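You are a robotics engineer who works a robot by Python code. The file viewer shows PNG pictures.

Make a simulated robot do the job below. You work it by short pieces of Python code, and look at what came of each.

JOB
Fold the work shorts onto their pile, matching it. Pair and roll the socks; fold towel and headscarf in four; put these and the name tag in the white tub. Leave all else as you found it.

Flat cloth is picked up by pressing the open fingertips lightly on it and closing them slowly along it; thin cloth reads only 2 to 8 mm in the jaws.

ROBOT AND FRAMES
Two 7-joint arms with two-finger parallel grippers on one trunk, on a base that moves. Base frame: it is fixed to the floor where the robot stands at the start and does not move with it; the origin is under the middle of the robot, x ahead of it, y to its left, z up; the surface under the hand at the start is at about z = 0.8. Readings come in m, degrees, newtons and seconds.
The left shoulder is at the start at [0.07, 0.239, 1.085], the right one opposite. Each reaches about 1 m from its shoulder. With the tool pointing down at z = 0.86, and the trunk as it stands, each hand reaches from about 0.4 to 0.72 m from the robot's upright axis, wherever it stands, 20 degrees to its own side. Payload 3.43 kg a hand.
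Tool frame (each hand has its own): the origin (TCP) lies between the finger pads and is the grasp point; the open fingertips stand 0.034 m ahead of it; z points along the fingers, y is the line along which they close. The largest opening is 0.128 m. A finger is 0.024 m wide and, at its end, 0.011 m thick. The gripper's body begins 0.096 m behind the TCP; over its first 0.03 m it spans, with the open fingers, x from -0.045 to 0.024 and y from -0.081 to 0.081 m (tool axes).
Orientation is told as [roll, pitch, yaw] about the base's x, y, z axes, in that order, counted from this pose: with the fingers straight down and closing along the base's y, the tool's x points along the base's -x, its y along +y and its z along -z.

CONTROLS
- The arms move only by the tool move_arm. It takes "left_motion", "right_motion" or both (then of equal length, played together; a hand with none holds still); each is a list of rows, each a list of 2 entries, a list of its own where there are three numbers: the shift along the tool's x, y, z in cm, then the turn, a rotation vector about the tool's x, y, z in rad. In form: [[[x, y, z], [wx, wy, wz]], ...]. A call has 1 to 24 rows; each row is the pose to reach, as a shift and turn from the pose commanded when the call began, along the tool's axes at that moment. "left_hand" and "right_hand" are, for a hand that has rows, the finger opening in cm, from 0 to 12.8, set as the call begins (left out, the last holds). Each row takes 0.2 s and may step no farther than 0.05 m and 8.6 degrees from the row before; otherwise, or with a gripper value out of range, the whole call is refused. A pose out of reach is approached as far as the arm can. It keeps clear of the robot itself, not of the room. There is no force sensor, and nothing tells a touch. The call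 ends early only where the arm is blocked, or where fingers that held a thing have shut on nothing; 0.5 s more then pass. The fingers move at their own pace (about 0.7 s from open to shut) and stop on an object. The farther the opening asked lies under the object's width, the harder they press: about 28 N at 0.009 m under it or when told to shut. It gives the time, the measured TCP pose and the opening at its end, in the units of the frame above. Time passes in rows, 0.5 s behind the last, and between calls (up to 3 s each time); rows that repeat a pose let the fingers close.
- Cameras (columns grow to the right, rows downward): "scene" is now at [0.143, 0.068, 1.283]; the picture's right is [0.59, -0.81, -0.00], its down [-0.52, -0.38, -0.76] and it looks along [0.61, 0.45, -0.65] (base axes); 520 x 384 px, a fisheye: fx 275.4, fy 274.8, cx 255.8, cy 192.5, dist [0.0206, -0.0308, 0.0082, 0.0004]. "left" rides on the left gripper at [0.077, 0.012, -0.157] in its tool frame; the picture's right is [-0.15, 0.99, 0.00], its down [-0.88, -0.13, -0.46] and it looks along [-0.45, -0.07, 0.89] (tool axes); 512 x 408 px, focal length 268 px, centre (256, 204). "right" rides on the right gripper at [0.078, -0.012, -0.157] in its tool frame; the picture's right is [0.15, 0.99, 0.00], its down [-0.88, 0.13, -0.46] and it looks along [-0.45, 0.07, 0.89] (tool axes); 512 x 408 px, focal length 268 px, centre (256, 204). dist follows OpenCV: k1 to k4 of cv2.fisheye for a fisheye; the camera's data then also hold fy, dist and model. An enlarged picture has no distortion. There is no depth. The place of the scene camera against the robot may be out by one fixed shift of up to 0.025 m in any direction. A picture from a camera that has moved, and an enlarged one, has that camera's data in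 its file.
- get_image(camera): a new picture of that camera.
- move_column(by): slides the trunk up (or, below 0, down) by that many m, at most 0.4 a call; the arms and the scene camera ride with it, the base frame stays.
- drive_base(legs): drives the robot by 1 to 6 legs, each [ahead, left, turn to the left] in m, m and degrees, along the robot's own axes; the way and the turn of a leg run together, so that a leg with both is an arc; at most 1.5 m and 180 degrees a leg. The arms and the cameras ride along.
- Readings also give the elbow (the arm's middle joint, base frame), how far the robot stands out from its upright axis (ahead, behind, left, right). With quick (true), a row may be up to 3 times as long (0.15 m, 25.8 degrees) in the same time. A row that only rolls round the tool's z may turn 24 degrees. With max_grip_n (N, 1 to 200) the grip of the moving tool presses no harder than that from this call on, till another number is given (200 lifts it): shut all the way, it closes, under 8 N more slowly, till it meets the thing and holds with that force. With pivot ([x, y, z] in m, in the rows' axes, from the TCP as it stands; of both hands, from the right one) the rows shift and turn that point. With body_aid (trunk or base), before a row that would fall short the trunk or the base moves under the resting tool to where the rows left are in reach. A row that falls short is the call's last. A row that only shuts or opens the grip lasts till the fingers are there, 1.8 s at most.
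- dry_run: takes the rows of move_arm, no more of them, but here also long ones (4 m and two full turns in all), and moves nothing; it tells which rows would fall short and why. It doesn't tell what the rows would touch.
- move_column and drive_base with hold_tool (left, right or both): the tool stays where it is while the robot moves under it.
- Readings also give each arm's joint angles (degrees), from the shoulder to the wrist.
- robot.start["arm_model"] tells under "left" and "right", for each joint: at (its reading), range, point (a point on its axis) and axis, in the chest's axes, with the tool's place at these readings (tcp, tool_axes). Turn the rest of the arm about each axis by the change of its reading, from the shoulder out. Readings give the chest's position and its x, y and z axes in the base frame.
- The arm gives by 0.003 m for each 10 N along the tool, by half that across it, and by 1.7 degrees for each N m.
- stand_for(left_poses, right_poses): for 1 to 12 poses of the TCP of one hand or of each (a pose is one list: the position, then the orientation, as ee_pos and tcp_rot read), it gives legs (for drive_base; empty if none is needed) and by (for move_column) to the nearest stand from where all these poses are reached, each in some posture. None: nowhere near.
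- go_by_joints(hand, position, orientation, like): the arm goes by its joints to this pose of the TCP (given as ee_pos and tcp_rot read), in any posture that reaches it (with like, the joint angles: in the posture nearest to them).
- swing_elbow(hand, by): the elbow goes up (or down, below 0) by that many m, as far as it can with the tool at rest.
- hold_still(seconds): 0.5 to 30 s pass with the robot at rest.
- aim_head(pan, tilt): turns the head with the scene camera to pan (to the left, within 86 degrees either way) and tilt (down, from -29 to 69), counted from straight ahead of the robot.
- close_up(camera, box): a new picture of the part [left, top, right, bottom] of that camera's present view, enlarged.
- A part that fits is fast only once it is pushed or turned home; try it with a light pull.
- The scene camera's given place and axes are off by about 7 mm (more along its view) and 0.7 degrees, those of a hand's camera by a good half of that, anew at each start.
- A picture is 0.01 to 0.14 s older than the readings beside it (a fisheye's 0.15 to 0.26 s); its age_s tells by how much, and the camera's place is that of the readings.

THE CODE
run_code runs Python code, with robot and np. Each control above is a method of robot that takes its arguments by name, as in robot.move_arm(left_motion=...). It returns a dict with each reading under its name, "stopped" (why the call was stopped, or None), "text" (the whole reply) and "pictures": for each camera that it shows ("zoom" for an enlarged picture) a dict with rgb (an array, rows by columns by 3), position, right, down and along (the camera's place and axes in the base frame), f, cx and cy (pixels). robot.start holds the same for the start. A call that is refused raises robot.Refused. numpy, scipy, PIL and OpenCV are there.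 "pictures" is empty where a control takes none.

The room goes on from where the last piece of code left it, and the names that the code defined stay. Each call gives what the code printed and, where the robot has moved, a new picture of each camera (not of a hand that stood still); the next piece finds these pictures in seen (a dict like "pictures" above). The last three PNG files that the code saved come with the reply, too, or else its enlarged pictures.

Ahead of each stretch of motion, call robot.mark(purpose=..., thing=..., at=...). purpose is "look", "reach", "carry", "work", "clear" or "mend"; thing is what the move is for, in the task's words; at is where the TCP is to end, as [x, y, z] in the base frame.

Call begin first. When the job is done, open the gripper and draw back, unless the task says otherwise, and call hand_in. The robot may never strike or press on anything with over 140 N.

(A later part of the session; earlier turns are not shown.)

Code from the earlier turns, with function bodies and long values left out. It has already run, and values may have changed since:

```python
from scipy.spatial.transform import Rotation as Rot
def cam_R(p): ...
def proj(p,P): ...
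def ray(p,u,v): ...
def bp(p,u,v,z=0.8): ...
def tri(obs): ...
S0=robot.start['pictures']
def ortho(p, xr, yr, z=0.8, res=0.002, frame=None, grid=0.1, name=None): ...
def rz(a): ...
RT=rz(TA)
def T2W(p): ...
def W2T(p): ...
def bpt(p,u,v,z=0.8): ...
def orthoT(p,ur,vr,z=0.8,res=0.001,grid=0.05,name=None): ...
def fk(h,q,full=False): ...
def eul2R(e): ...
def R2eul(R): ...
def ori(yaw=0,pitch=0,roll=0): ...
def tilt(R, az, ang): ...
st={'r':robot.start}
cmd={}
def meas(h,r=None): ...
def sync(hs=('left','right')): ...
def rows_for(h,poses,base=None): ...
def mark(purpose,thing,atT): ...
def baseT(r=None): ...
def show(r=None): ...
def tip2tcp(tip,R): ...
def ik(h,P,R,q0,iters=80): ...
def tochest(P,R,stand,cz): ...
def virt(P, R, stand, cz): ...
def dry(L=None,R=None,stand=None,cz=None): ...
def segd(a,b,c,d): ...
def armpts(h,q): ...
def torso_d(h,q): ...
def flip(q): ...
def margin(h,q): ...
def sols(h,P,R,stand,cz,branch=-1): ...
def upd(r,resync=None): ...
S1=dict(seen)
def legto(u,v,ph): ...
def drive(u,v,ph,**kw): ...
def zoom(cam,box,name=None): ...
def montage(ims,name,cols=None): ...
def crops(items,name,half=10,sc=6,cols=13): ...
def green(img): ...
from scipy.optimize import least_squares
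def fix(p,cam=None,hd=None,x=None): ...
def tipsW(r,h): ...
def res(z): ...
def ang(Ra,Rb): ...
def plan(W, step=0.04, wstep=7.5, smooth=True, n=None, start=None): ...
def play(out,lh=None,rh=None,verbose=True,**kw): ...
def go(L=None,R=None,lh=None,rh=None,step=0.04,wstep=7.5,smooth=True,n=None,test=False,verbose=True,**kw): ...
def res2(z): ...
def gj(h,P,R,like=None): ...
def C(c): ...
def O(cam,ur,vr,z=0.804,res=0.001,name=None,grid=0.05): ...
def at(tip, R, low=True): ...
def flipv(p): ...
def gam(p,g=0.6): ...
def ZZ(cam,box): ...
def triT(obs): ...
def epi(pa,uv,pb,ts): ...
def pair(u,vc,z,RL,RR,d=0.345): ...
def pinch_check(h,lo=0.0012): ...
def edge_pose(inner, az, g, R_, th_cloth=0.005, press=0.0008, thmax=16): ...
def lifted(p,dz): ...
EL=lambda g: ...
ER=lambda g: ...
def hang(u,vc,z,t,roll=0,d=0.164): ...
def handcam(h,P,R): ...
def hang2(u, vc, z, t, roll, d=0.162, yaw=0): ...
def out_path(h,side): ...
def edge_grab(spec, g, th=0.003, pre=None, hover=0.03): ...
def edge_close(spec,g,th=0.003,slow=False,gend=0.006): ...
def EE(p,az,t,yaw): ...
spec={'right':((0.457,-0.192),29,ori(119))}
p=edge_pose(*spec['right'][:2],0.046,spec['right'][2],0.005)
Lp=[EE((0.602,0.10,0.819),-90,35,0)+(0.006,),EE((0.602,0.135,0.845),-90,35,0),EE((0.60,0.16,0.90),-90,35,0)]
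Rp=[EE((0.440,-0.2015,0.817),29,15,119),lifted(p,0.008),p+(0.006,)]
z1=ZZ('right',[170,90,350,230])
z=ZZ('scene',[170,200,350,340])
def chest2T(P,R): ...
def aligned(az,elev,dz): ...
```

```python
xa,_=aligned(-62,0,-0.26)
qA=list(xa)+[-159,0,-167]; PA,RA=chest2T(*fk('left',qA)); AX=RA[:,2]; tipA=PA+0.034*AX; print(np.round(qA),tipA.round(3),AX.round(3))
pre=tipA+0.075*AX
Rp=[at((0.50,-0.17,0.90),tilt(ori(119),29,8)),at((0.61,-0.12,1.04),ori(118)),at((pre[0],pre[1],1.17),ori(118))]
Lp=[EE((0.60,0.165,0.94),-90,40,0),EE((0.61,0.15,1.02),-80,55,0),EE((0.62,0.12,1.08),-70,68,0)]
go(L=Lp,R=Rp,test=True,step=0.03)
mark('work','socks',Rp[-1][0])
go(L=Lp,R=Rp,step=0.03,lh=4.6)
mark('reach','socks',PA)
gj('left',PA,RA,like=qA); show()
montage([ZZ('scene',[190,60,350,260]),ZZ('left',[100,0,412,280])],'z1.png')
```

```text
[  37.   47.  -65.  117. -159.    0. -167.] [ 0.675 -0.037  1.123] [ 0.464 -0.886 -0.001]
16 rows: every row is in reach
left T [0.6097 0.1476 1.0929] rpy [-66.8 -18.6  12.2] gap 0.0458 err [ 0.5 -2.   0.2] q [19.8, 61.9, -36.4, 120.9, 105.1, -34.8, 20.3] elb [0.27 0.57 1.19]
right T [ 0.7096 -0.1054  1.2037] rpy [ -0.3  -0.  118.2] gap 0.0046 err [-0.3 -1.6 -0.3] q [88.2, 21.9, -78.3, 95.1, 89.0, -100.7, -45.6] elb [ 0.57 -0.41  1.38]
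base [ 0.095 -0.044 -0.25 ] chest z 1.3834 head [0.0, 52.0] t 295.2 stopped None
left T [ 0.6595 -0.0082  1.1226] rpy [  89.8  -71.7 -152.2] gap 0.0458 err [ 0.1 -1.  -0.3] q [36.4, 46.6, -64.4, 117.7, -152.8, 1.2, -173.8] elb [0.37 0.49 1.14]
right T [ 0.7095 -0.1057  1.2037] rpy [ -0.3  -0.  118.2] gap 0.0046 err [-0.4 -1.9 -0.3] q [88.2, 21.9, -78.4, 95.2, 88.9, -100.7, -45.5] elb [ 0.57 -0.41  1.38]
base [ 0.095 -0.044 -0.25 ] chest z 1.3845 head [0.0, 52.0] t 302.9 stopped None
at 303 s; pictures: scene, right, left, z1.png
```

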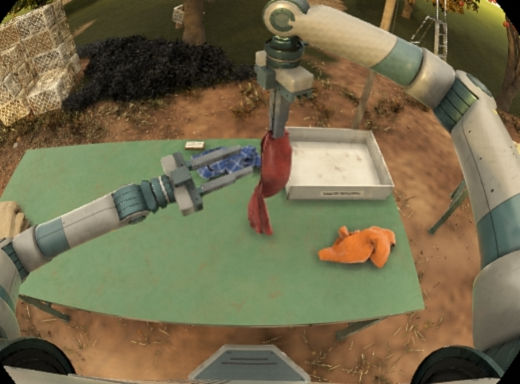

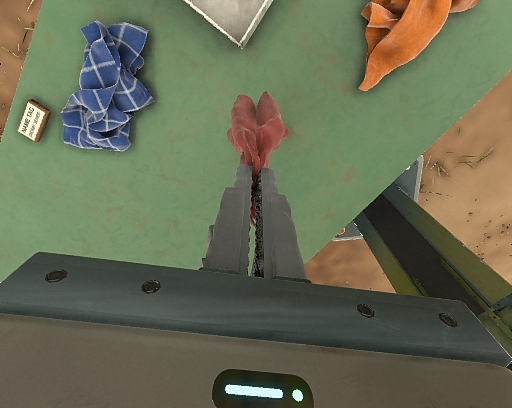

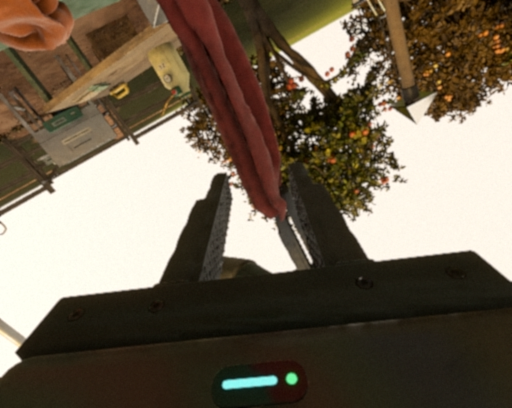

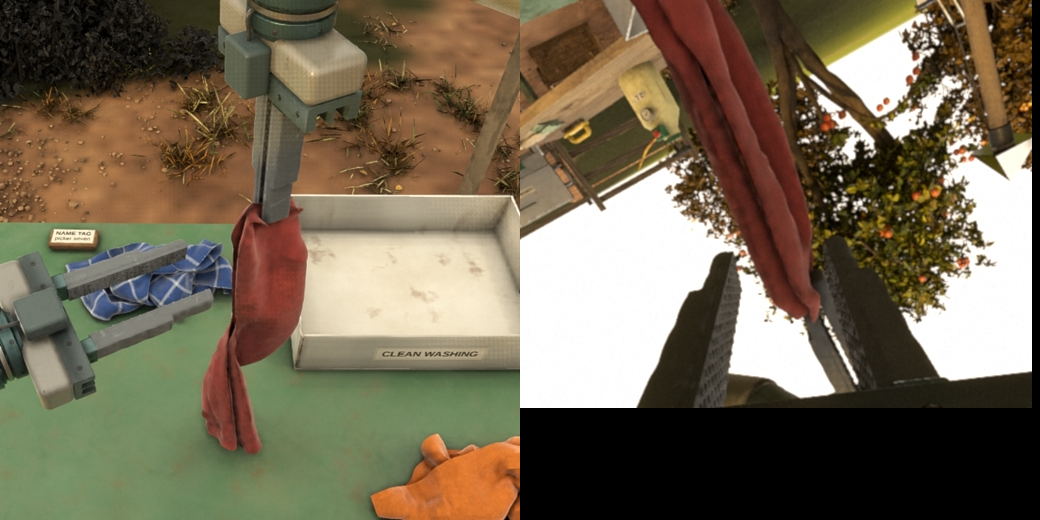

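```python
rows=[[[0,0,0],[0,0,-float(np.radians(27*(i+1)))]] for i in range(24)]
print(robot.dry_run(left_motion=rows)['text'])
montage([gam(ZZ('scene',[240,120,305,245]),0.8),gam(ZZ('right',[210,80,305,180]),0.8)],'z1.png')
```

```text
Traceback (most recent call last):
  File "code98", line 3, in <module>
    print(robot.dry_run(left_motion=rows)['text'])
          ~~~~~~~~~~~~~^^^^^^^^^^^^^^^^^^
Refused: -7.0685834705770345 is not a number from -6.98132 to 6.98132
at 303 s; pictures: none, as the robot has not moved
```

```python
rows=[[[0,0,0],[0,0,-float(np.radians(22*(i+1)))]] for i in range(18)]
print(robot.dry_run(left_motion=rows)['text'])
montage([gam(ZZ('scene',[240,120,305,245]),0.8),gam(ZZ('right',[210,80,305,180]),0.8)],'z1.png')
```

```text
every row is in reach
at 303 s; pictures: scene, z1.png
```

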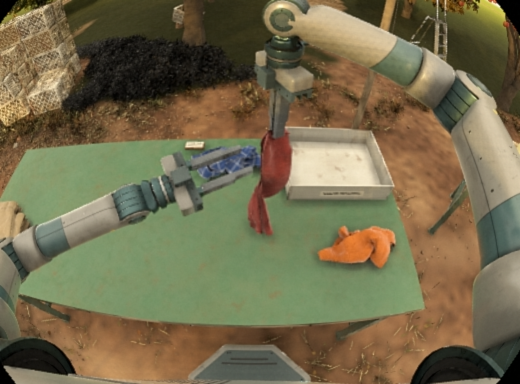

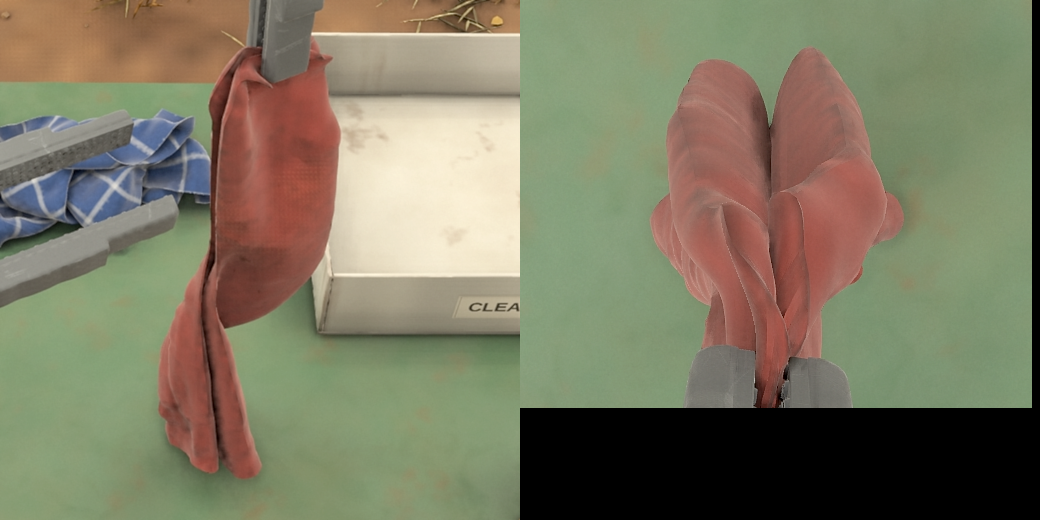

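```python
Pm,Rm=meas('left'); tipA=Pm+0.034*Rm[:,2]
c=tipA-0.027*AX
mark('work','socks',(c[0],c[1],1.19))
go(R=[at((c[0],c[1],tipA[2]+0.031),ori(118))],step=0.018,verbose=False)
z1=ZZ('scene',[190,110,300,240])
go(L=[cmd['left']],lh=0,n=1,max_grip_n=30); pinch_check('left')
montage([z1,ZZ('scene',[190,110,300,240]),flipv(ZZ('left',[100,0,412,280]))],'z1.png')
```

```text
left T [ 0.6602 -0.0072  1.1228] rpy [  89.9  -71.9 -152.2] gap 0.0044 err [ 0.9  0.  -0.1] q [36.5, 46.6, -64.4, 117.7, -152.6, 1.1, -173.7] elb [0.37 0.49 1.14]
right T [ 0.6616 -0.0165  1.1871] rpy [  0.    0.  118.2] gap 0.0048 err [-1.1 -2.1 -0.5] q [86.7, 12.4, -79.3, 97.4, 87.8, -100.2, -34.1] elb [ 0.59 -0.34  1.37]
base [ 0.095 -0.044 -0.25 ] chest z 1.3845 head [0.0, 52.0] t 309.8 stopped None
left gap 0.0044
at 310 s; pictures: scene, right, left, z1.png
```

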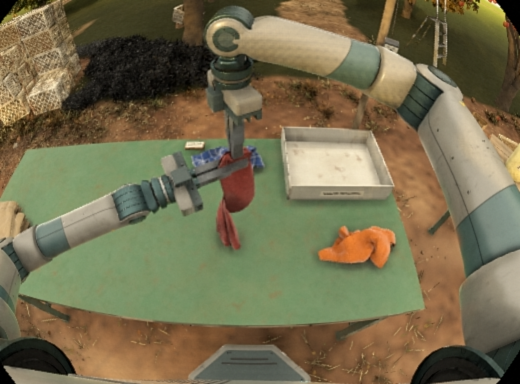

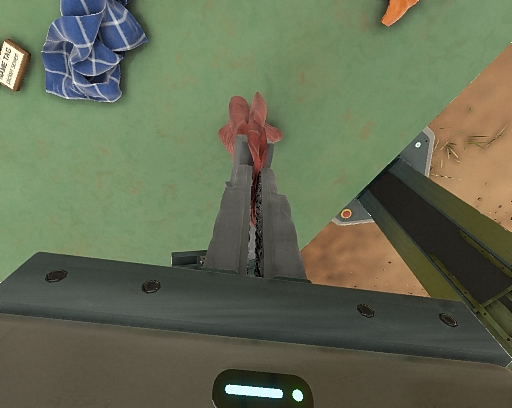

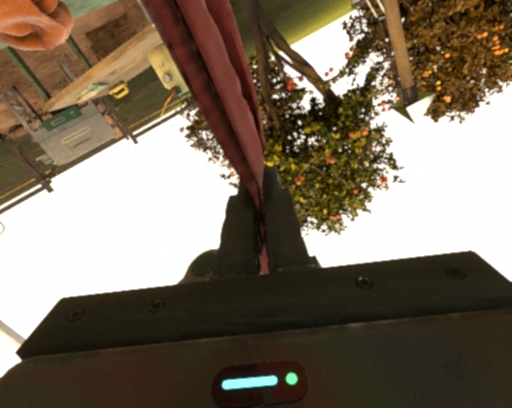

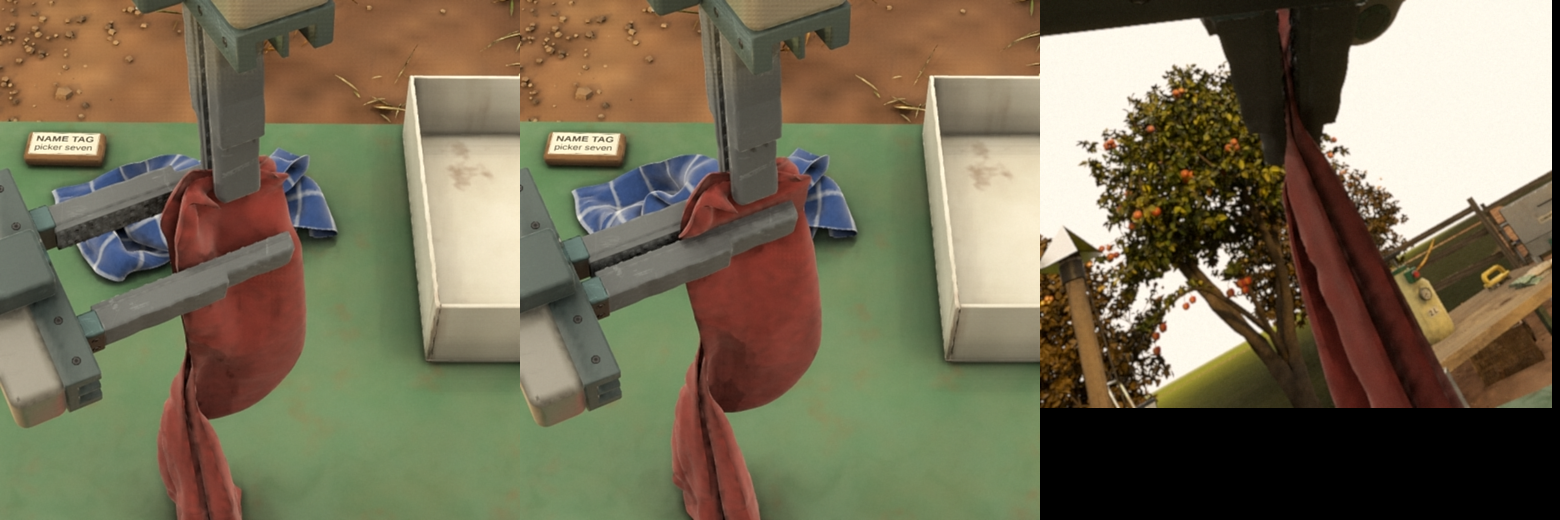

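```python
c2=c+0.11*AX
mark('clear','socks',(c2[0],c2[1],1.21))
go(R=[at((c[0],c[1],1.20),ori(118))+(0.015,),at((c2[0],c2[1],1.19),ori(118))],rh=5.0,verbose=False)
def spin(h,deg,per=18,**kw):
    n=int(np.ceil(abs(deg)/per)); P,R=cmd[h]
    poses=[(P,R@Rot.from_rotvec([0,0,np.radians(deg*(i+1)/n)]).as_matrix()) for i in range(n)]
    rows=[[[0,0,0],[0,0,round(float(np.radians(deg*(i+1)/n)),5)]] for i in range(n)]
    if kw.get('test'): print(robot.dry_run(**{h+'_motion':rows})['text']); return
    r=robot.move_arm(**{h+'_motion':rows}); st['r']=r; cmd[h]=poses[-1]; show(); print('rot err',ang(meas(h)[1],cmd[h][1]).round(1))
mark('work','socks',cmd['left'][0])
spin('left',-340,17)
montage([ZZ('scene',[190,110,300,240]),flipv(ZZ('left',[100,0,412,280])),ZZ('right',[130,120,380,290])],'z1.png')
```

```text
left T [ 0.6593 -0.0077  1.1229] rpy [  90.2  -51.4 -152.7] gap 0.0044 err [-0.  -0.5  0. ] q [15.2, 31.5, -31.1, 117.4, -96.4, 27.9, 98.5] elb [0.29 0.41 1.03]
right T [ 0.7132 -0.1144  1.2235] rpy [1.00e-01 0.00e+00 1.18e+02] gap 0.0502 err [-0.5 -2.6 -0.5] q [92.0, 22.7, -81.0, 94.1, 92.4, -99.6, -46.7] elb [ 0.57 -0.42  1.4 ]
base [ 0.095 -0.044 -0.25 ] chest z 1.3853 head [0.0, 52.0] t 317.1 stopped None
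rot err 0.3
at 318 s; pictures: scene, right, left, z1.png
```

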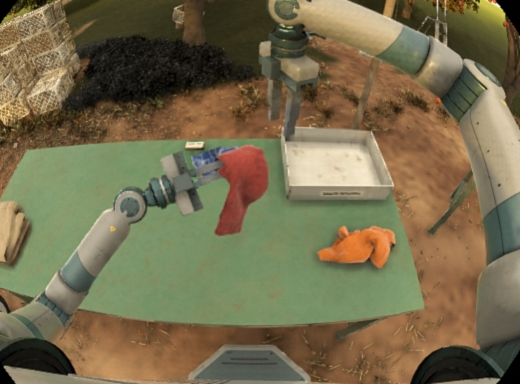

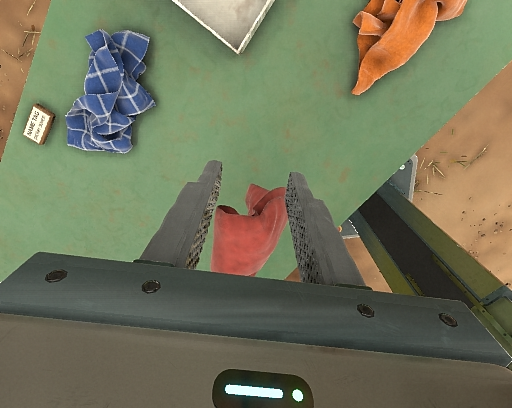

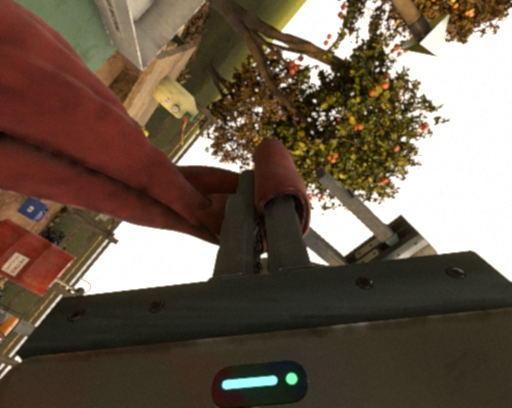

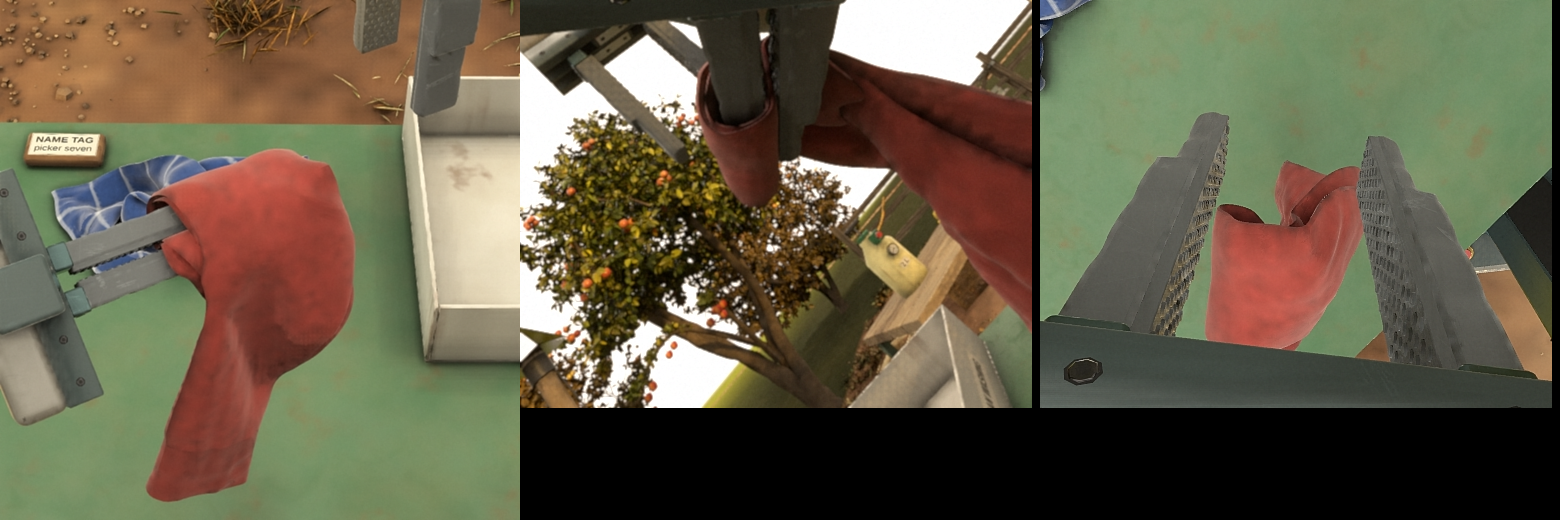

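```python
for d in(-160,-240,-320): print(d,end=' '); spin('left',d,20,test=True)
```

```text
-160 left hand would fall short: row 5, 6, 7, 8 (row 5: the arm would meet the robot's body; short by 0.0 m and 13.0 degrees; another posture of the arm reaches the last pose; with body_aid the robot looks for a place from which the rows are in reach)
-240 left hand would fall short: row 5, 6, 7, 8, 9, 10, 11, 12 (row 5: the arm would meet the robot's body; short by 0.0 m and 13.0 degrees; another posture of the arm reaches the last pose; with body_aid the robot looks for a place from which the rows are in reach)
-320 left hand would fall short: row 5, 6, 7, 8, 9, 10, 11, 12, 13, 14 (row 5: the arm would meet the robot's body; short by 0.0 m and 13.0 degrees; another posture of the arm reaches the last pose; with body_aid the robot looks for a place from which the rows are in reach)
at 319 s; pictures: scene
```

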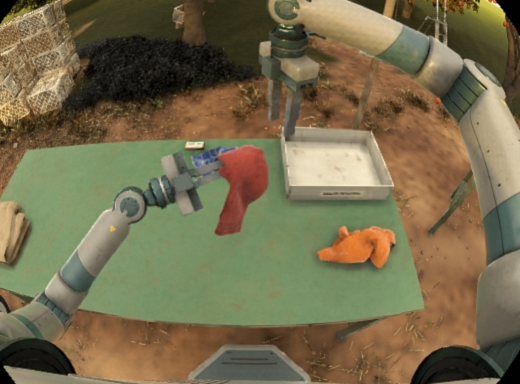

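```python
q0=np.array(st['r']['left_joint angles']); qB=np.array([36.5,46.6,-64.4,117.7,158,0,166])
def wobble(q0,q1):
    for f in np.linspace(0,1,7):
        P,R=chest2T(*fk('left',q0+(q1-q0)*f)); a=R[:,2]
        print(round(f,2),(P+0.034*a).round(3),'elev',np.degrees(np.arcsin(a[2])).round(),'az',np.degrees(np.arctan2(a[1],a[0])).round())
wobble(q0,qB); print(); wobble(q0,np.array([36.5,46.6,-64.4,117.7,-80,0,120]))
```

```text
0.0 [ 0.673 -0.039  1.125] elev 0.0 az -62.0
0.17 [ 0.633 -0.055  1.197] elev 15.0 az -72.0
0.33 [ 0.64  -0.04   1.246] elev 25.0 az -69.0
0.5 [ 0.675 -0.024  1.248] elev 26.0 az -59.0
0.67 [ 0.701 -0.023  1.21 ] elev 17.0 az -54.0
0.83 [ 0.697 -0.032  1.161] elev 7.0 az -57.0
1.0 [ 0.671 -0.041  1.131] elev 1.0 az -63.0

0.0 [ 0.673 -0.039  1.125] elev 0.0 az -62.0
0.17 [ 0.669 -0.05   1.134] elev 1.0 az -64.0
0.33 [ 0.665 -0.057  1.14 ] elev 2.0 az -65.0
0.5 [ 0.664 -0.059  1.142] elev 2.0 az -65.0
0.67 [ 0.664 -0.058  1.141] elev 2.0 az -65.0
0.83 [ 0.666 -0.052  1.137] elev 2.0 az -64.0
1.0 [ 0.671 -0.041  1.131] elev 1.0 az -63.0
at 319 s; pictures: none, as the robot has not moved
```

```python
def Rspin(q5,q7): # same spindle line, turned to q5+q7
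    return RA@Rot.from_rotvec([0,0,-np.radians((q5+q7)-(-152.6-173.7))]).as_matrix()
mark('work','socks',PA)
q1=[36.5,46.6,-64.4,117.7,-80,0,120]; gj('left',PA,Rspin(-80,120),like=q1); print(st['r']['left_joint angles'])
q2=[36.5,46.6,-64.4,117.7,153,0,162]; gj('left',PA,Rspin(153,162),like=q2); show()
montage([ZZ('scene',[190,110,300,240]),ZZ('left',[130,60,390,280]),ZZ('right',[130,120,380,290])],'z1.png')
```

```text
[40.1, 47.9, -69.3, 117.3, -88.1, -2.6, 128.9]
left T [ 0.659  -0.0073  1.1232] rpy [  89.9    7.2 -152.2] gap 0.0042 err [-0.4  0.   0.3] q [37.8, 47.2, -66.3, 117.9, 141.7, 1.3, 173.5] elb [0.37 0.49 1.15]
right T [ 0.7133 -0.1142  1.2235] rpy [  0.2   0.  118.1] gap 0.0502 err [-0.4 -2.3 -0.5] q [92.0, 22.7, -81.0, 94.1, 92.5, -99.7, -46.7] elb [ 0.57 -0.42  1.4 ]
base [ 0.095 -0.044 -0.25 ] chest z 1.3845 head [0.0, 52.0] t 328.6 stopped None
at 329 s; pictures: scene, left, z1.png
```

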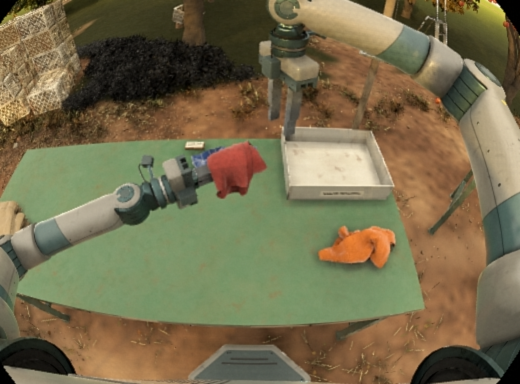

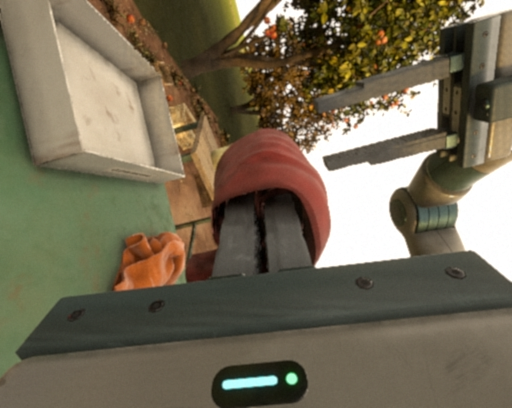

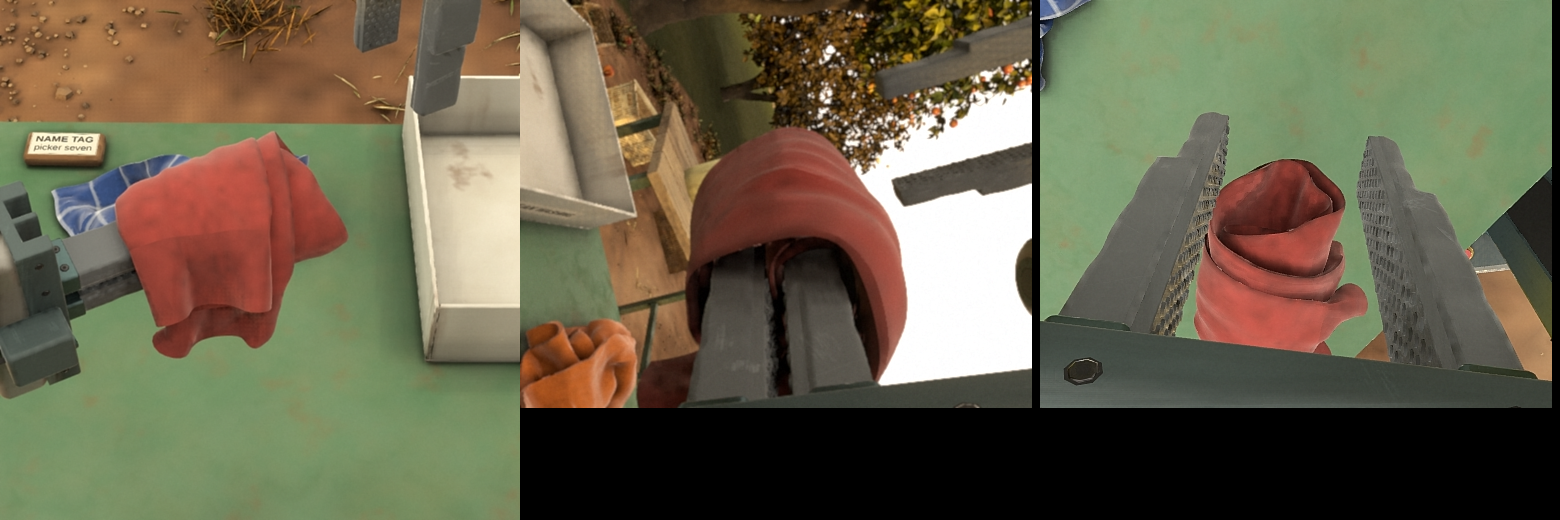

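```python
sync()
Pm,Rm=meas('left'); AX=Rm[:,2]; tipA=Pm+0.034*AX
c=tipA+0.0165*AX
Rp=[at((c[0]+0.004,c[1]-0.008,1.175),ori(118)),at((c[0],c[1],tipA[2]-0.028),ori(118))+(0.02,)]
mark('reach','socks',Rp[-1][0])
go(R=Rp,rh=7.5,step=0.03,verbose=False)
z1=ZZ('right',[130,100,380,290]); z2=ZZ('scene',[190,110,300,240])
go(R=[cmd['right']],rh=0,n=1,max_grip_n=30); pinch_check('right')
montage([z1,z2,ZZ('right',[130,100,380,290]),ZZ('scene',[190,110,300,240])],'z1.png',2)
```

```text
left T [ 0.6598 -0.003   1.1227] rpy [  89.9    7.4 -151.7] gap 0.0044 err [ 0.8  4.3 -0.5] q [37.3, 47.5, -65.8, 117.9, 141.5, 1.4, 173.3] elb [0.37 0.49 1.15]
right T [ 0.6836 -0.055   1.1297] rpy [ -0.    0.4 117.8] gap 0.0118 err [ 1.1 -3.   0.6] q [84.9, 17.2, -85.7, 96.9, 85.0, -93.6, -38.7] elb [ 0.58 -0.38  1.35]
base [ 0.095 -0.044 -0.25 ] chest z 1.3853 head [0.0, 52.0] t 332.8 stopped None
right gap 0.0118
at 333 s; pictures: scene, right, left, z1.png
```

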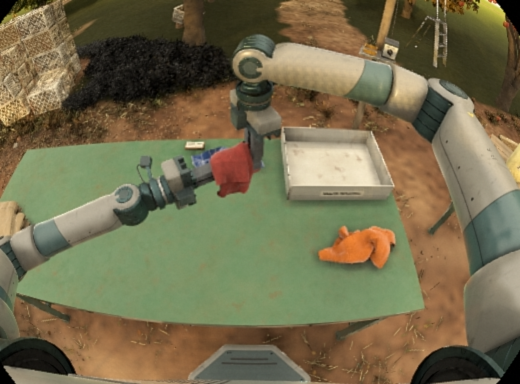

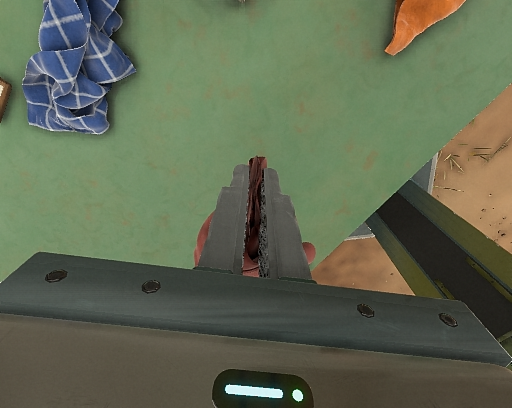

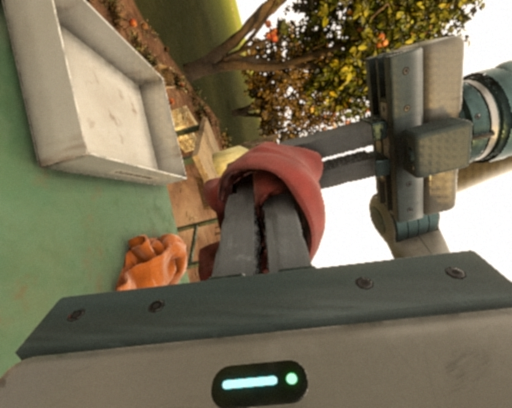

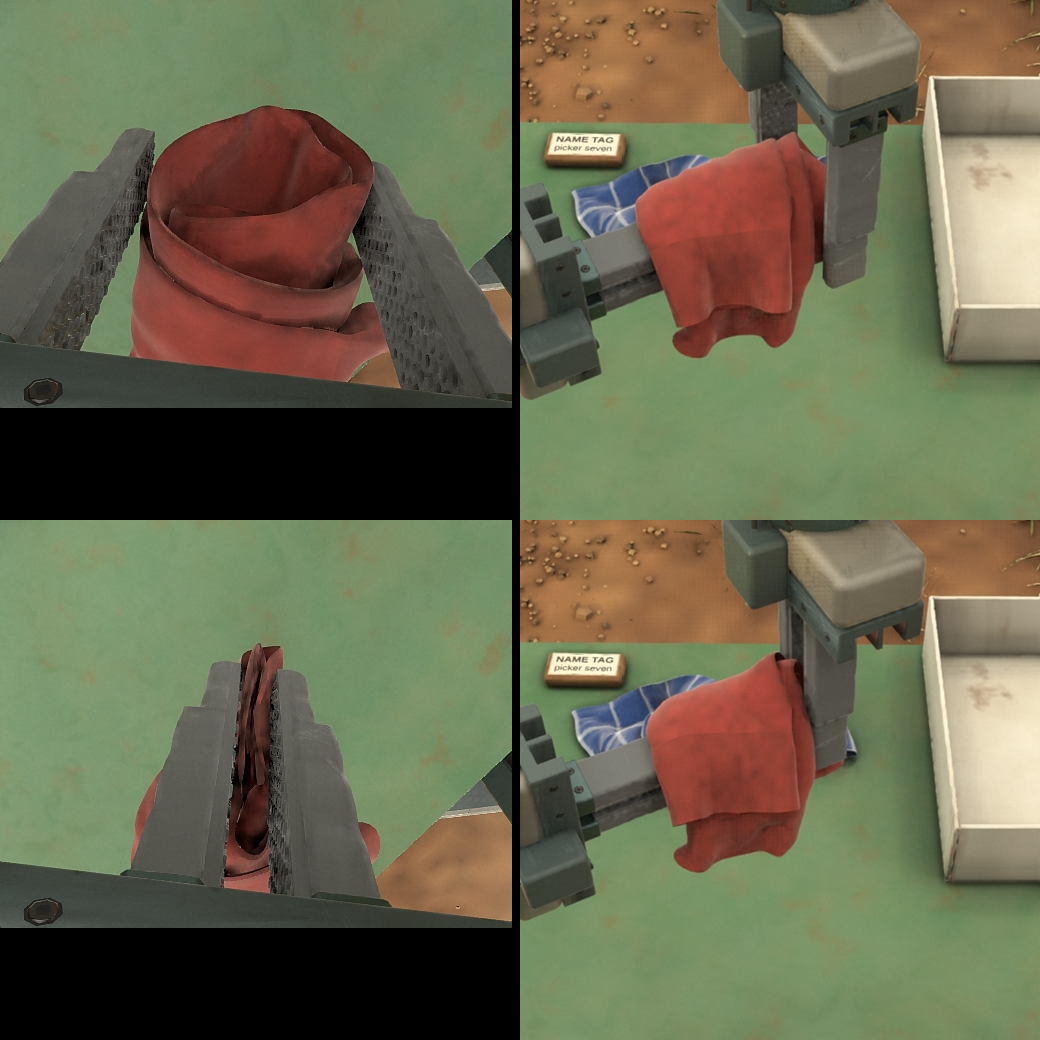

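```python
Pr,Rr=cmd['right']
mark('work','socks',Pr+0.10*AX)
out={'left':[cmd['left']]*10,'right':[(Pr+d*AX,Rr) for d in(0.003,0.005,0.012,0.022,0.035,0.05,0.065,0.08,0.095,0.105)]}
play(out,lh=1.2)
montage([ZZ('scene',[200,110,320,240]),ZZ('left',[130,60,390,280])],'z1.png')
```

```text
left T [ 0.6592 -0.007   1.123 ] rpy [  89.8    7.3 -152.4] gap 0.0124 err [ 0.2  0.2 -0.2] q [37.8, 47.2, -66.3, 117.8, 141.8, 1.2, 173.3] elb [0.37 0.49 1.15]
right T [ 0.7319 -0.1445  1.1297] rpy [-3.000e-01  1.000e-01  1.178e+02] gap 0.0069 err [0.5 0.4 0.7] q [84.6, 26.0, -84.4, 93.3, 84.9, -93.1, -51.3] elb [ 0.56 -0.44  1.35]
base [ 0.095 -0.044 -0.25 ] chest z 1.3853 head [0.0, 52.0] t 335.9 stopped None
at 336 s; pictures: scene, right, left, z1.png
```

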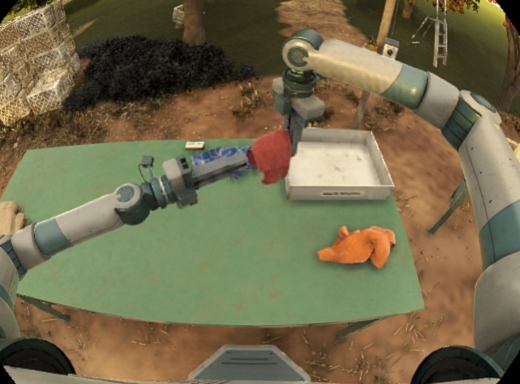

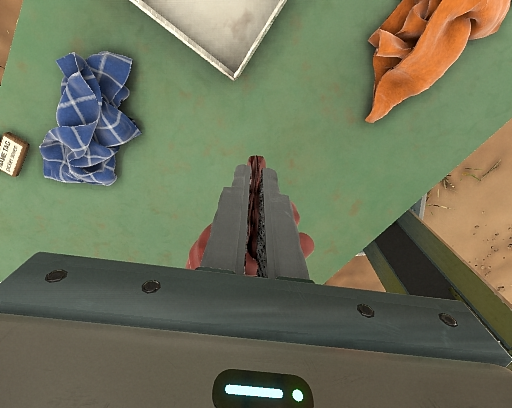

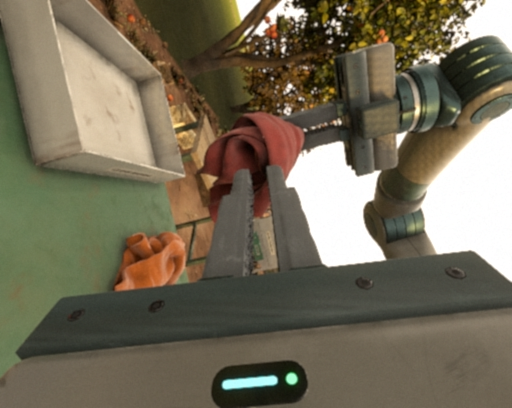

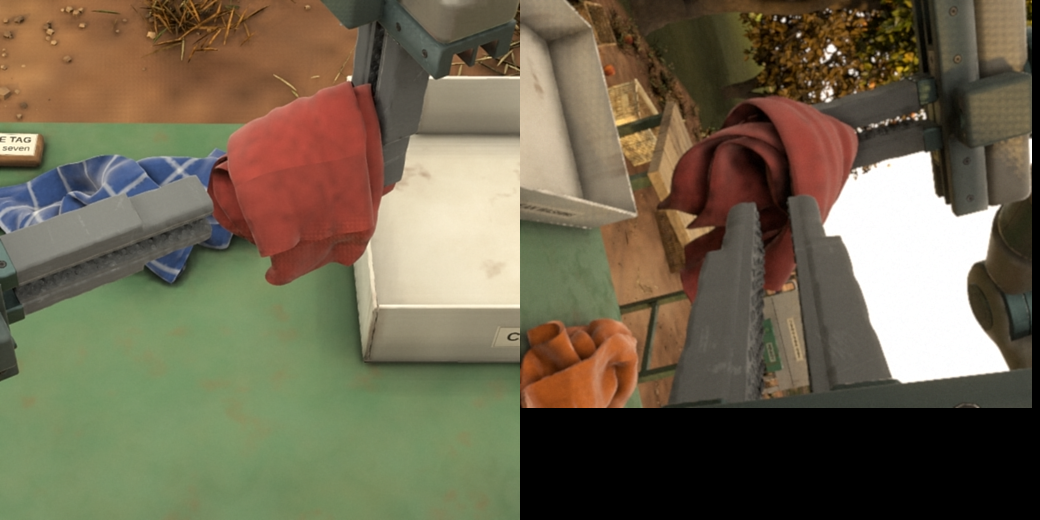

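```python
Zt=ZZ('scene',[270,115,400,210])
S0s=fix(S0['scene']);S1s=fix(S1['scene']);S1r=fix(S1['right'])
sc=C('scene')
print('rim FL',triT([(sc,287,187),(S0s,367,165),(S1s,353,202),(C('right'),235,78),(C('left'),182,179),(S1r,302,202)]))
print('rim FR',triT([(sc,393,186),(S0s,479,187),(S1s,453,225),(C('left'),35,163)]))
print('rim BR',triT([(sc,371,130),(S1s,431,175)]))
print('rim BL',triT([(S0s,358,121),(S1s,350,162)]))
montage([Zt,orthoT(Zt,(0.72,1.14),(-0.62,-0.12),0.87,0.001),orthoT(Zt,(0.72,1.14),(-0.62,-0.12),0.805,0.001)],'o.png')
```

```text
rim FL (array([ 0.7388, -0.1677,  0.9618]), 41.3)
rim FR (array([ 0.8897, -0.5698,  0.7484]), 102.3)
rim BR (array([ 1.1155, -0.5519,  0.869 ]), 1.0)
rim BL (array([ 1.0767, -0.168 ,  0.8828]), 0.9)
at 338 s; pictures: o.png
```

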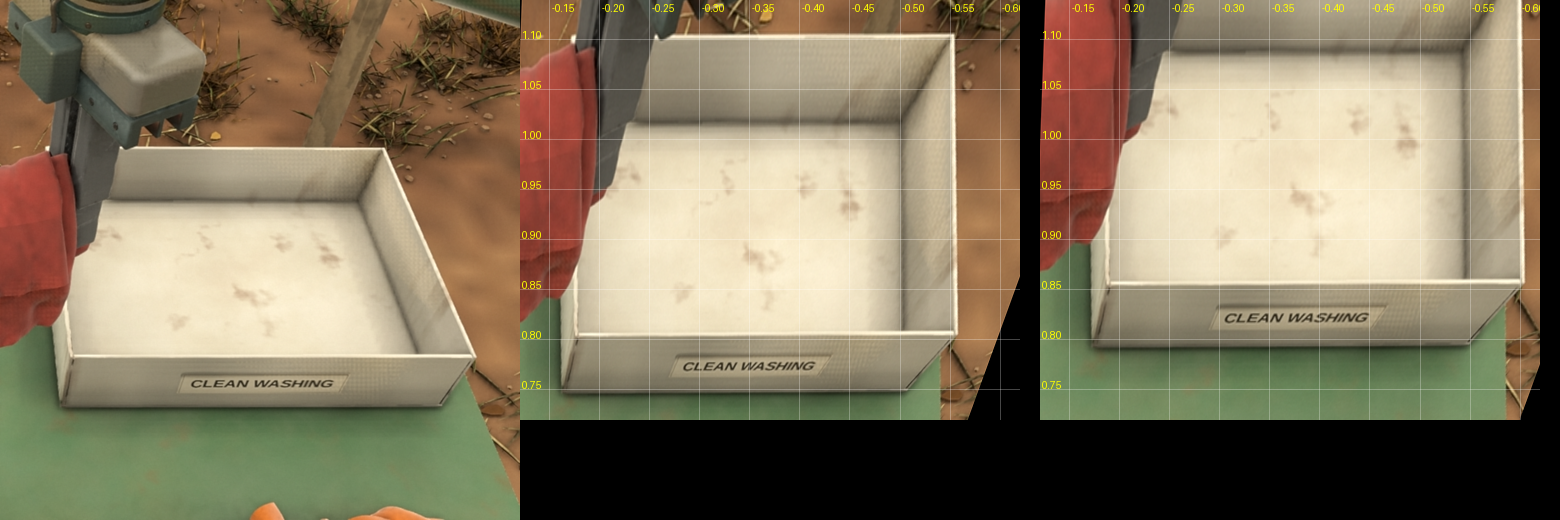

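```python
side=np.array([np.cos(np.radians(208)),np.sin(np.radians(208)),0]); land=np.array([0.675,-0.165,0])
G=tilt(ori(118),118,8)
Rp=[at((0.745,-0.17,1.08),ori(118)),at(land-0.045*side+[0,0,0.88],G),at(land-0.03*side+[0,0,0.835],G)+(0.015,),at(land+[0,0,0.808],G)+(0.01,)]
go(R=Rp,test=True,step=0.03)
mark('carry','socks',Rp[-1][0])
go(R=Rp,step=0.03)
montage([ZZ('scene',[245,190,345,290]),ZZ('right',[130,90,380,290])],'z1.png')
```

```text
16 rows: every row is in reach
left T [ 0.6589 -0.0071  1.1231] rpy [  89.8    7.3 -152.4] gap 0.0124 err [-0.1  0.1 -0.1] q [38.0, 47.2, -66.4, 117.7, 141.8, 1.2, 173.3] elb [0.37 0.49 1.15]
right T [ 0.6792 -0.1676  0.8444] rpy [ -0.4  -8.2 118. ] gap 0.0071 err [2.  1.6 2.7] q [60.2, 28.6, -90.6, 84.7, 71.6, -68.7, -60.6] elb [ 0.5  -0.46  1.19]
base [ 0.095 -0.044 -0.25 ] chest z 1.3847 head [0.0, 52.0] t 341.9 stopped None
at 342 s; pictures: scene, right, z1.png
```

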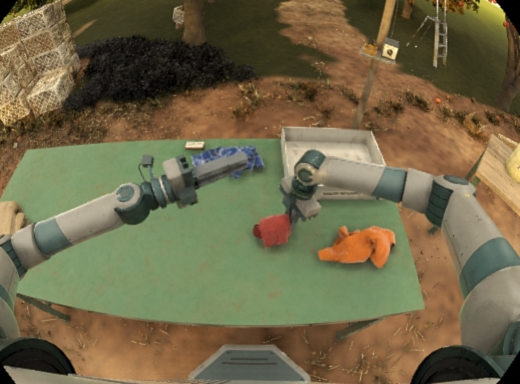

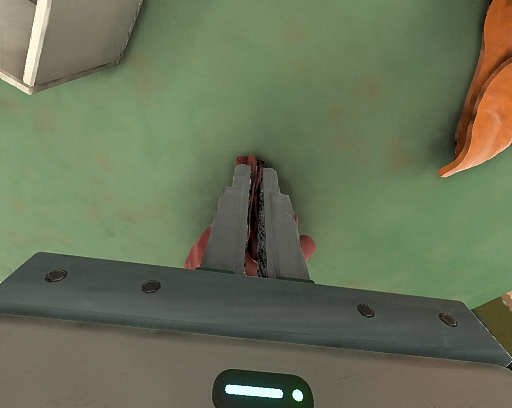

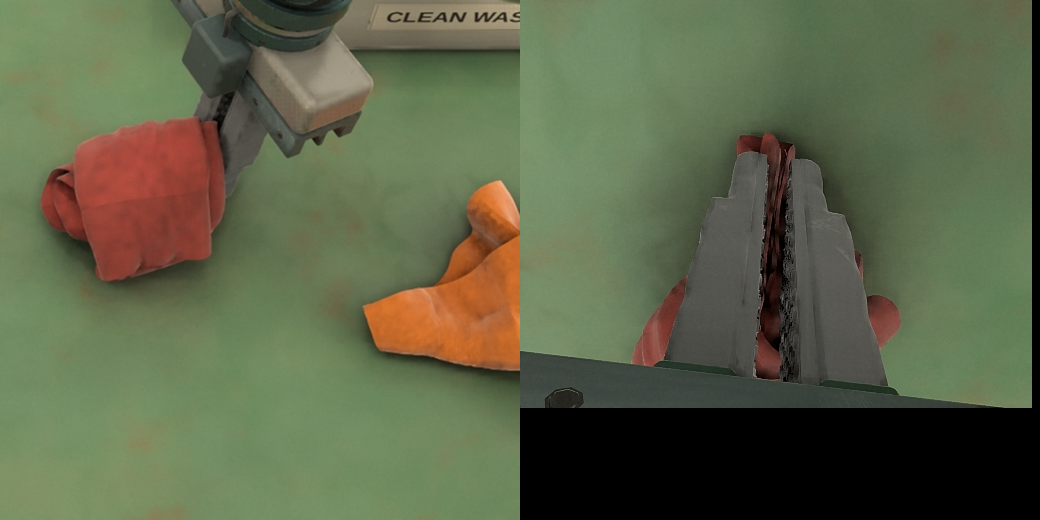

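```python
Pr,Rr=cmd['right']; cen=Pr+0.006*Rr[:,2]
R2=tilt(Rr,28,50); c2=cen+0.024*side+[0,0,-0.003]
Rp=[(c2-0.006*R2[:,2],R2)]
go(R=Rp,test=True,wstep=6)
mark('work','socks',Rp[-1][0])
go(R=Rp,wstep=6,verbose=False)
z1=ZZ('scene',[235,195,335,295])
P2=cmd['right'][0]; ax=np.array([AX[0],AX[1],0])
Rp=[(P2+0.008*ax+[0,0,0.006],R2,0.004),(P2+0.045*ax+[0,0,0.02],R2,0.02),at((0.62,-0.26,0.96),ori(75))]
mark('clear','socks',Rp[-1][0])
go(R=Rp,rh=3.5)
montage([z1,ZZ('scene',[235,195,335,295])],'z1.png')
```

```text
9 rows: every row is in reach
left T [ 0.6593 -0.0076  1.1231] rpy [  89.8    7.3 -152.4] gap 0.0124 err [ 0.3 -0.3 -0.1] q [38.2, 47.2, -66.5, 117.8, 141.9, 1.3, 173.4] elb [0.37 0.49 1.15]
right T [ 0.6205 -0.2585  0.9943] rpy [-0.2 -0.2 74.9] gap 0.0349 err [0.5 1.5 0.3] q [59.9, 43.8, -74.5, 114.4, 67.8, -92.9, -8.4] elb [ 0.45 -0.56  1.23]
base [ 0.095 -0.044 -0.25 ] chest z 1.3838 head [0.0, 52.0] t 349.2 stopped None
at 349 s; pictures: scene, right, z1.png
```

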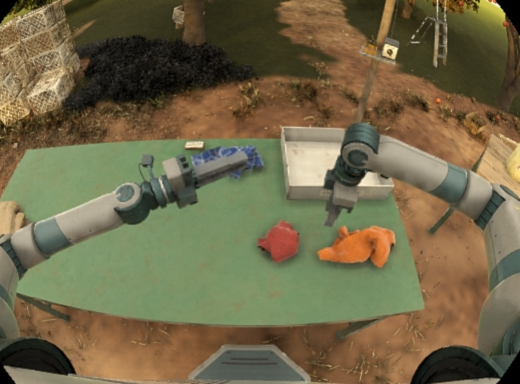

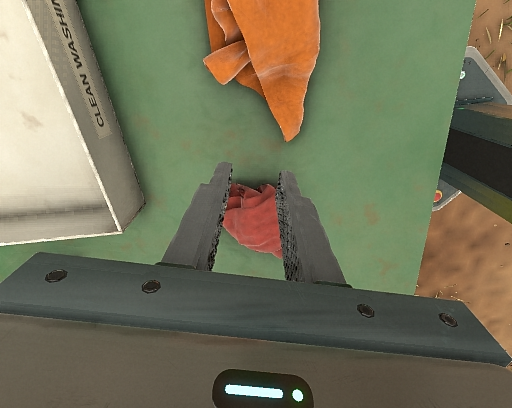

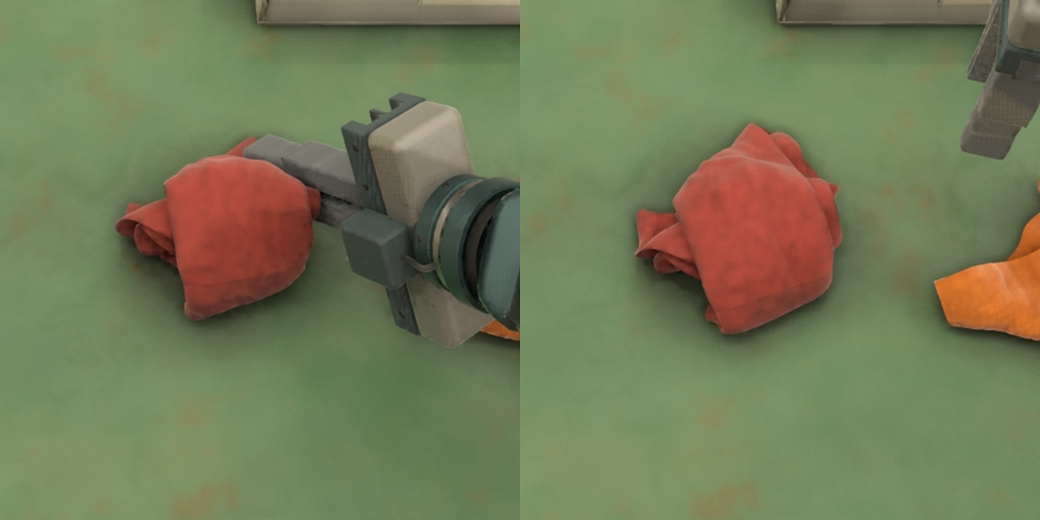

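```python
Za=ZZ('scene',[310,205,405,285]); Zb=ZZ('right',[190,0,340,150]); Zc=ZZ('left',[105,225,200,300])
montage([Za,Zb,Zc],'z1.png')
```

```text
at 349 s; pictures: z1.png
```

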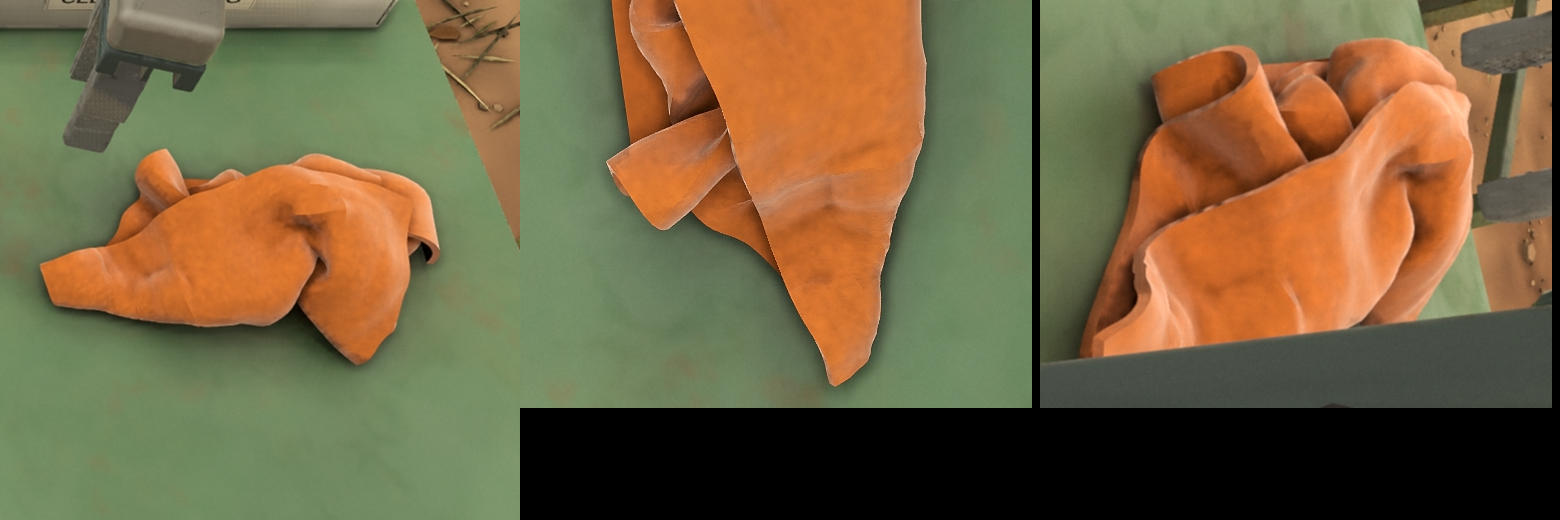

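```python
Zd=ZZ('scene',[312,232,352,272]); Ze=ZZ('right',[255,75,325,150])
print(triT([(Za,42,264),(Zb,315,385)]),triT([(Za,52,304),(Zb,350,355)]),triT([(Za,52,304),(Zb,315,385)]),triT([(Za,165,150),(Zb,88,160)]),triT([(Za,140,165),(Zb,140,228)]))
montage([Zd,Ze,orthoT(Za,(0.48,0.76),(-0.56,-0.22),0.815,0.0007,0.02)],'z1.png')
```

```text
(array([ 0.5843, -0.25  ,  0.8313]), 2.8) (array([ 0.5655, -0.2572,  0.8119]), 1.5) (array([ 0.5747, -0.2515,  0.8086]), 15.5) (array([ 0.6648, -0.3462,  0.8387]), 5.7) (array([ 0.6477, -0.322 ,  0.8494]), 3.6)
at 349 s; pictures: z1.png
```

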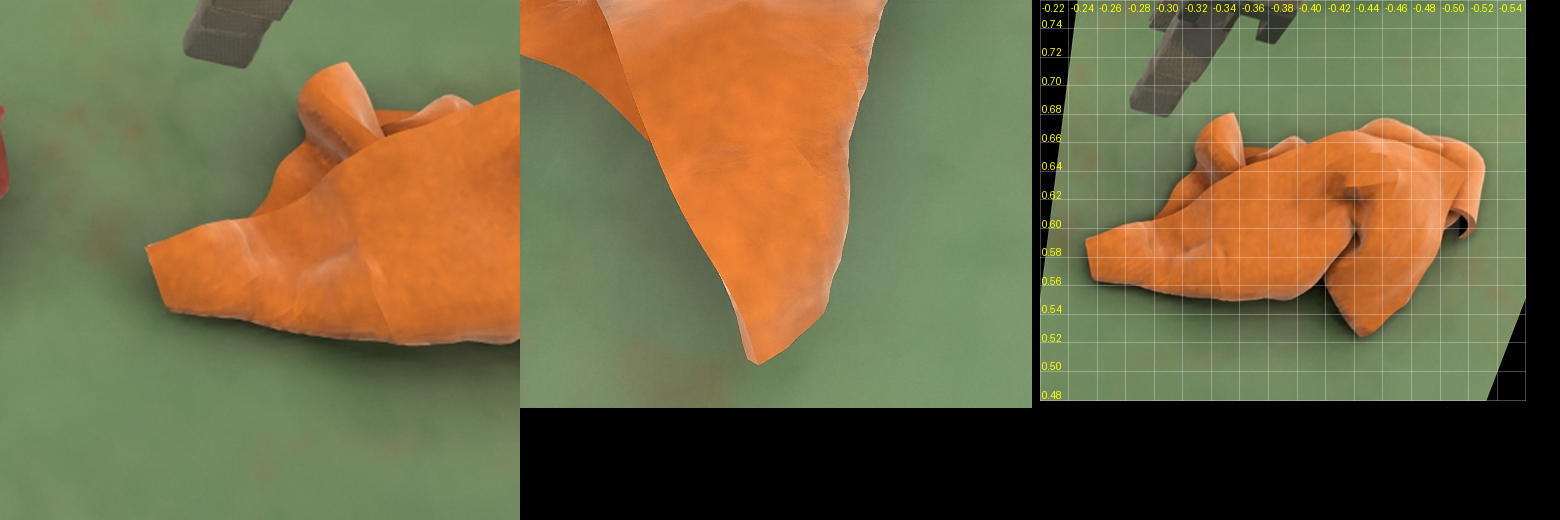

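```python
G=ori(88)
Rp=[at((0.58,-0.263,0.86),G),at((0.58,-0.263,0.806),G)+(0.018,)]
mark('reach','towel',Rp[-1][0])
go(R=Rp,rh=5.5,verbose=False)
z1=ZZ('right',[170,90,350,230])
go(R=[cmd['right']],rh=0,n=1,max_grip_n=30,verbose=False); pinch_check('right')
z2=ZZ('right',[170,90,350,230])
mark('reach','towel',(0.62,0.22,1.02))
Pn,Rn=at((0.62,0.20,1.0),tilt(ori(-60),-75,35))
gj('left',Pn,Rn,like=[50,50,-60,105,90,-65,-10])
Rp=[at((0.59,-0.30,0.95),G),at((0.62,-0.28,1.15),tilt(ori(88),70,15)),at((0.64,-0.16,1.29),tilt(ori(88),70,35))]
go(R=Rp,test=True)
mark('work','towel',Rp[-1][0])
go(R=Rp,step=0.035)
montage([z1,z2,ZZ('scene',[230,40,400,270])],'z1.png')
```

```text
right gap 0.0034
14 rows: every row is in reach
left T [0.6145 0.2185 1.0279] rpy [-10.6 -33.6 -56.6] gap 0.0124 err [-0.5 -0.3  0. ] q [39.7, 63.9, -52.9, 116.6, 86.7, -60.0, -19.0] elb [0.32 0.57 1.23]
right T [ 0.6329 -0.1775  1.3186] rpy [-12.2 -33.4  91.6] gap 0.0034 err [-0.4  0.8  0.7] q [79.8, 47.4, -53.3, 121.7, 97.4, -83.0, -14.3] elb [ 0.47 -0.58  1.35]
base [ 0.095 -0.044 -0.25 ] chest z 1.3844 head [0.0, 52.0] t 360.2 stopped None
at 360 s; pictures: scene, right, left, z1.png
```

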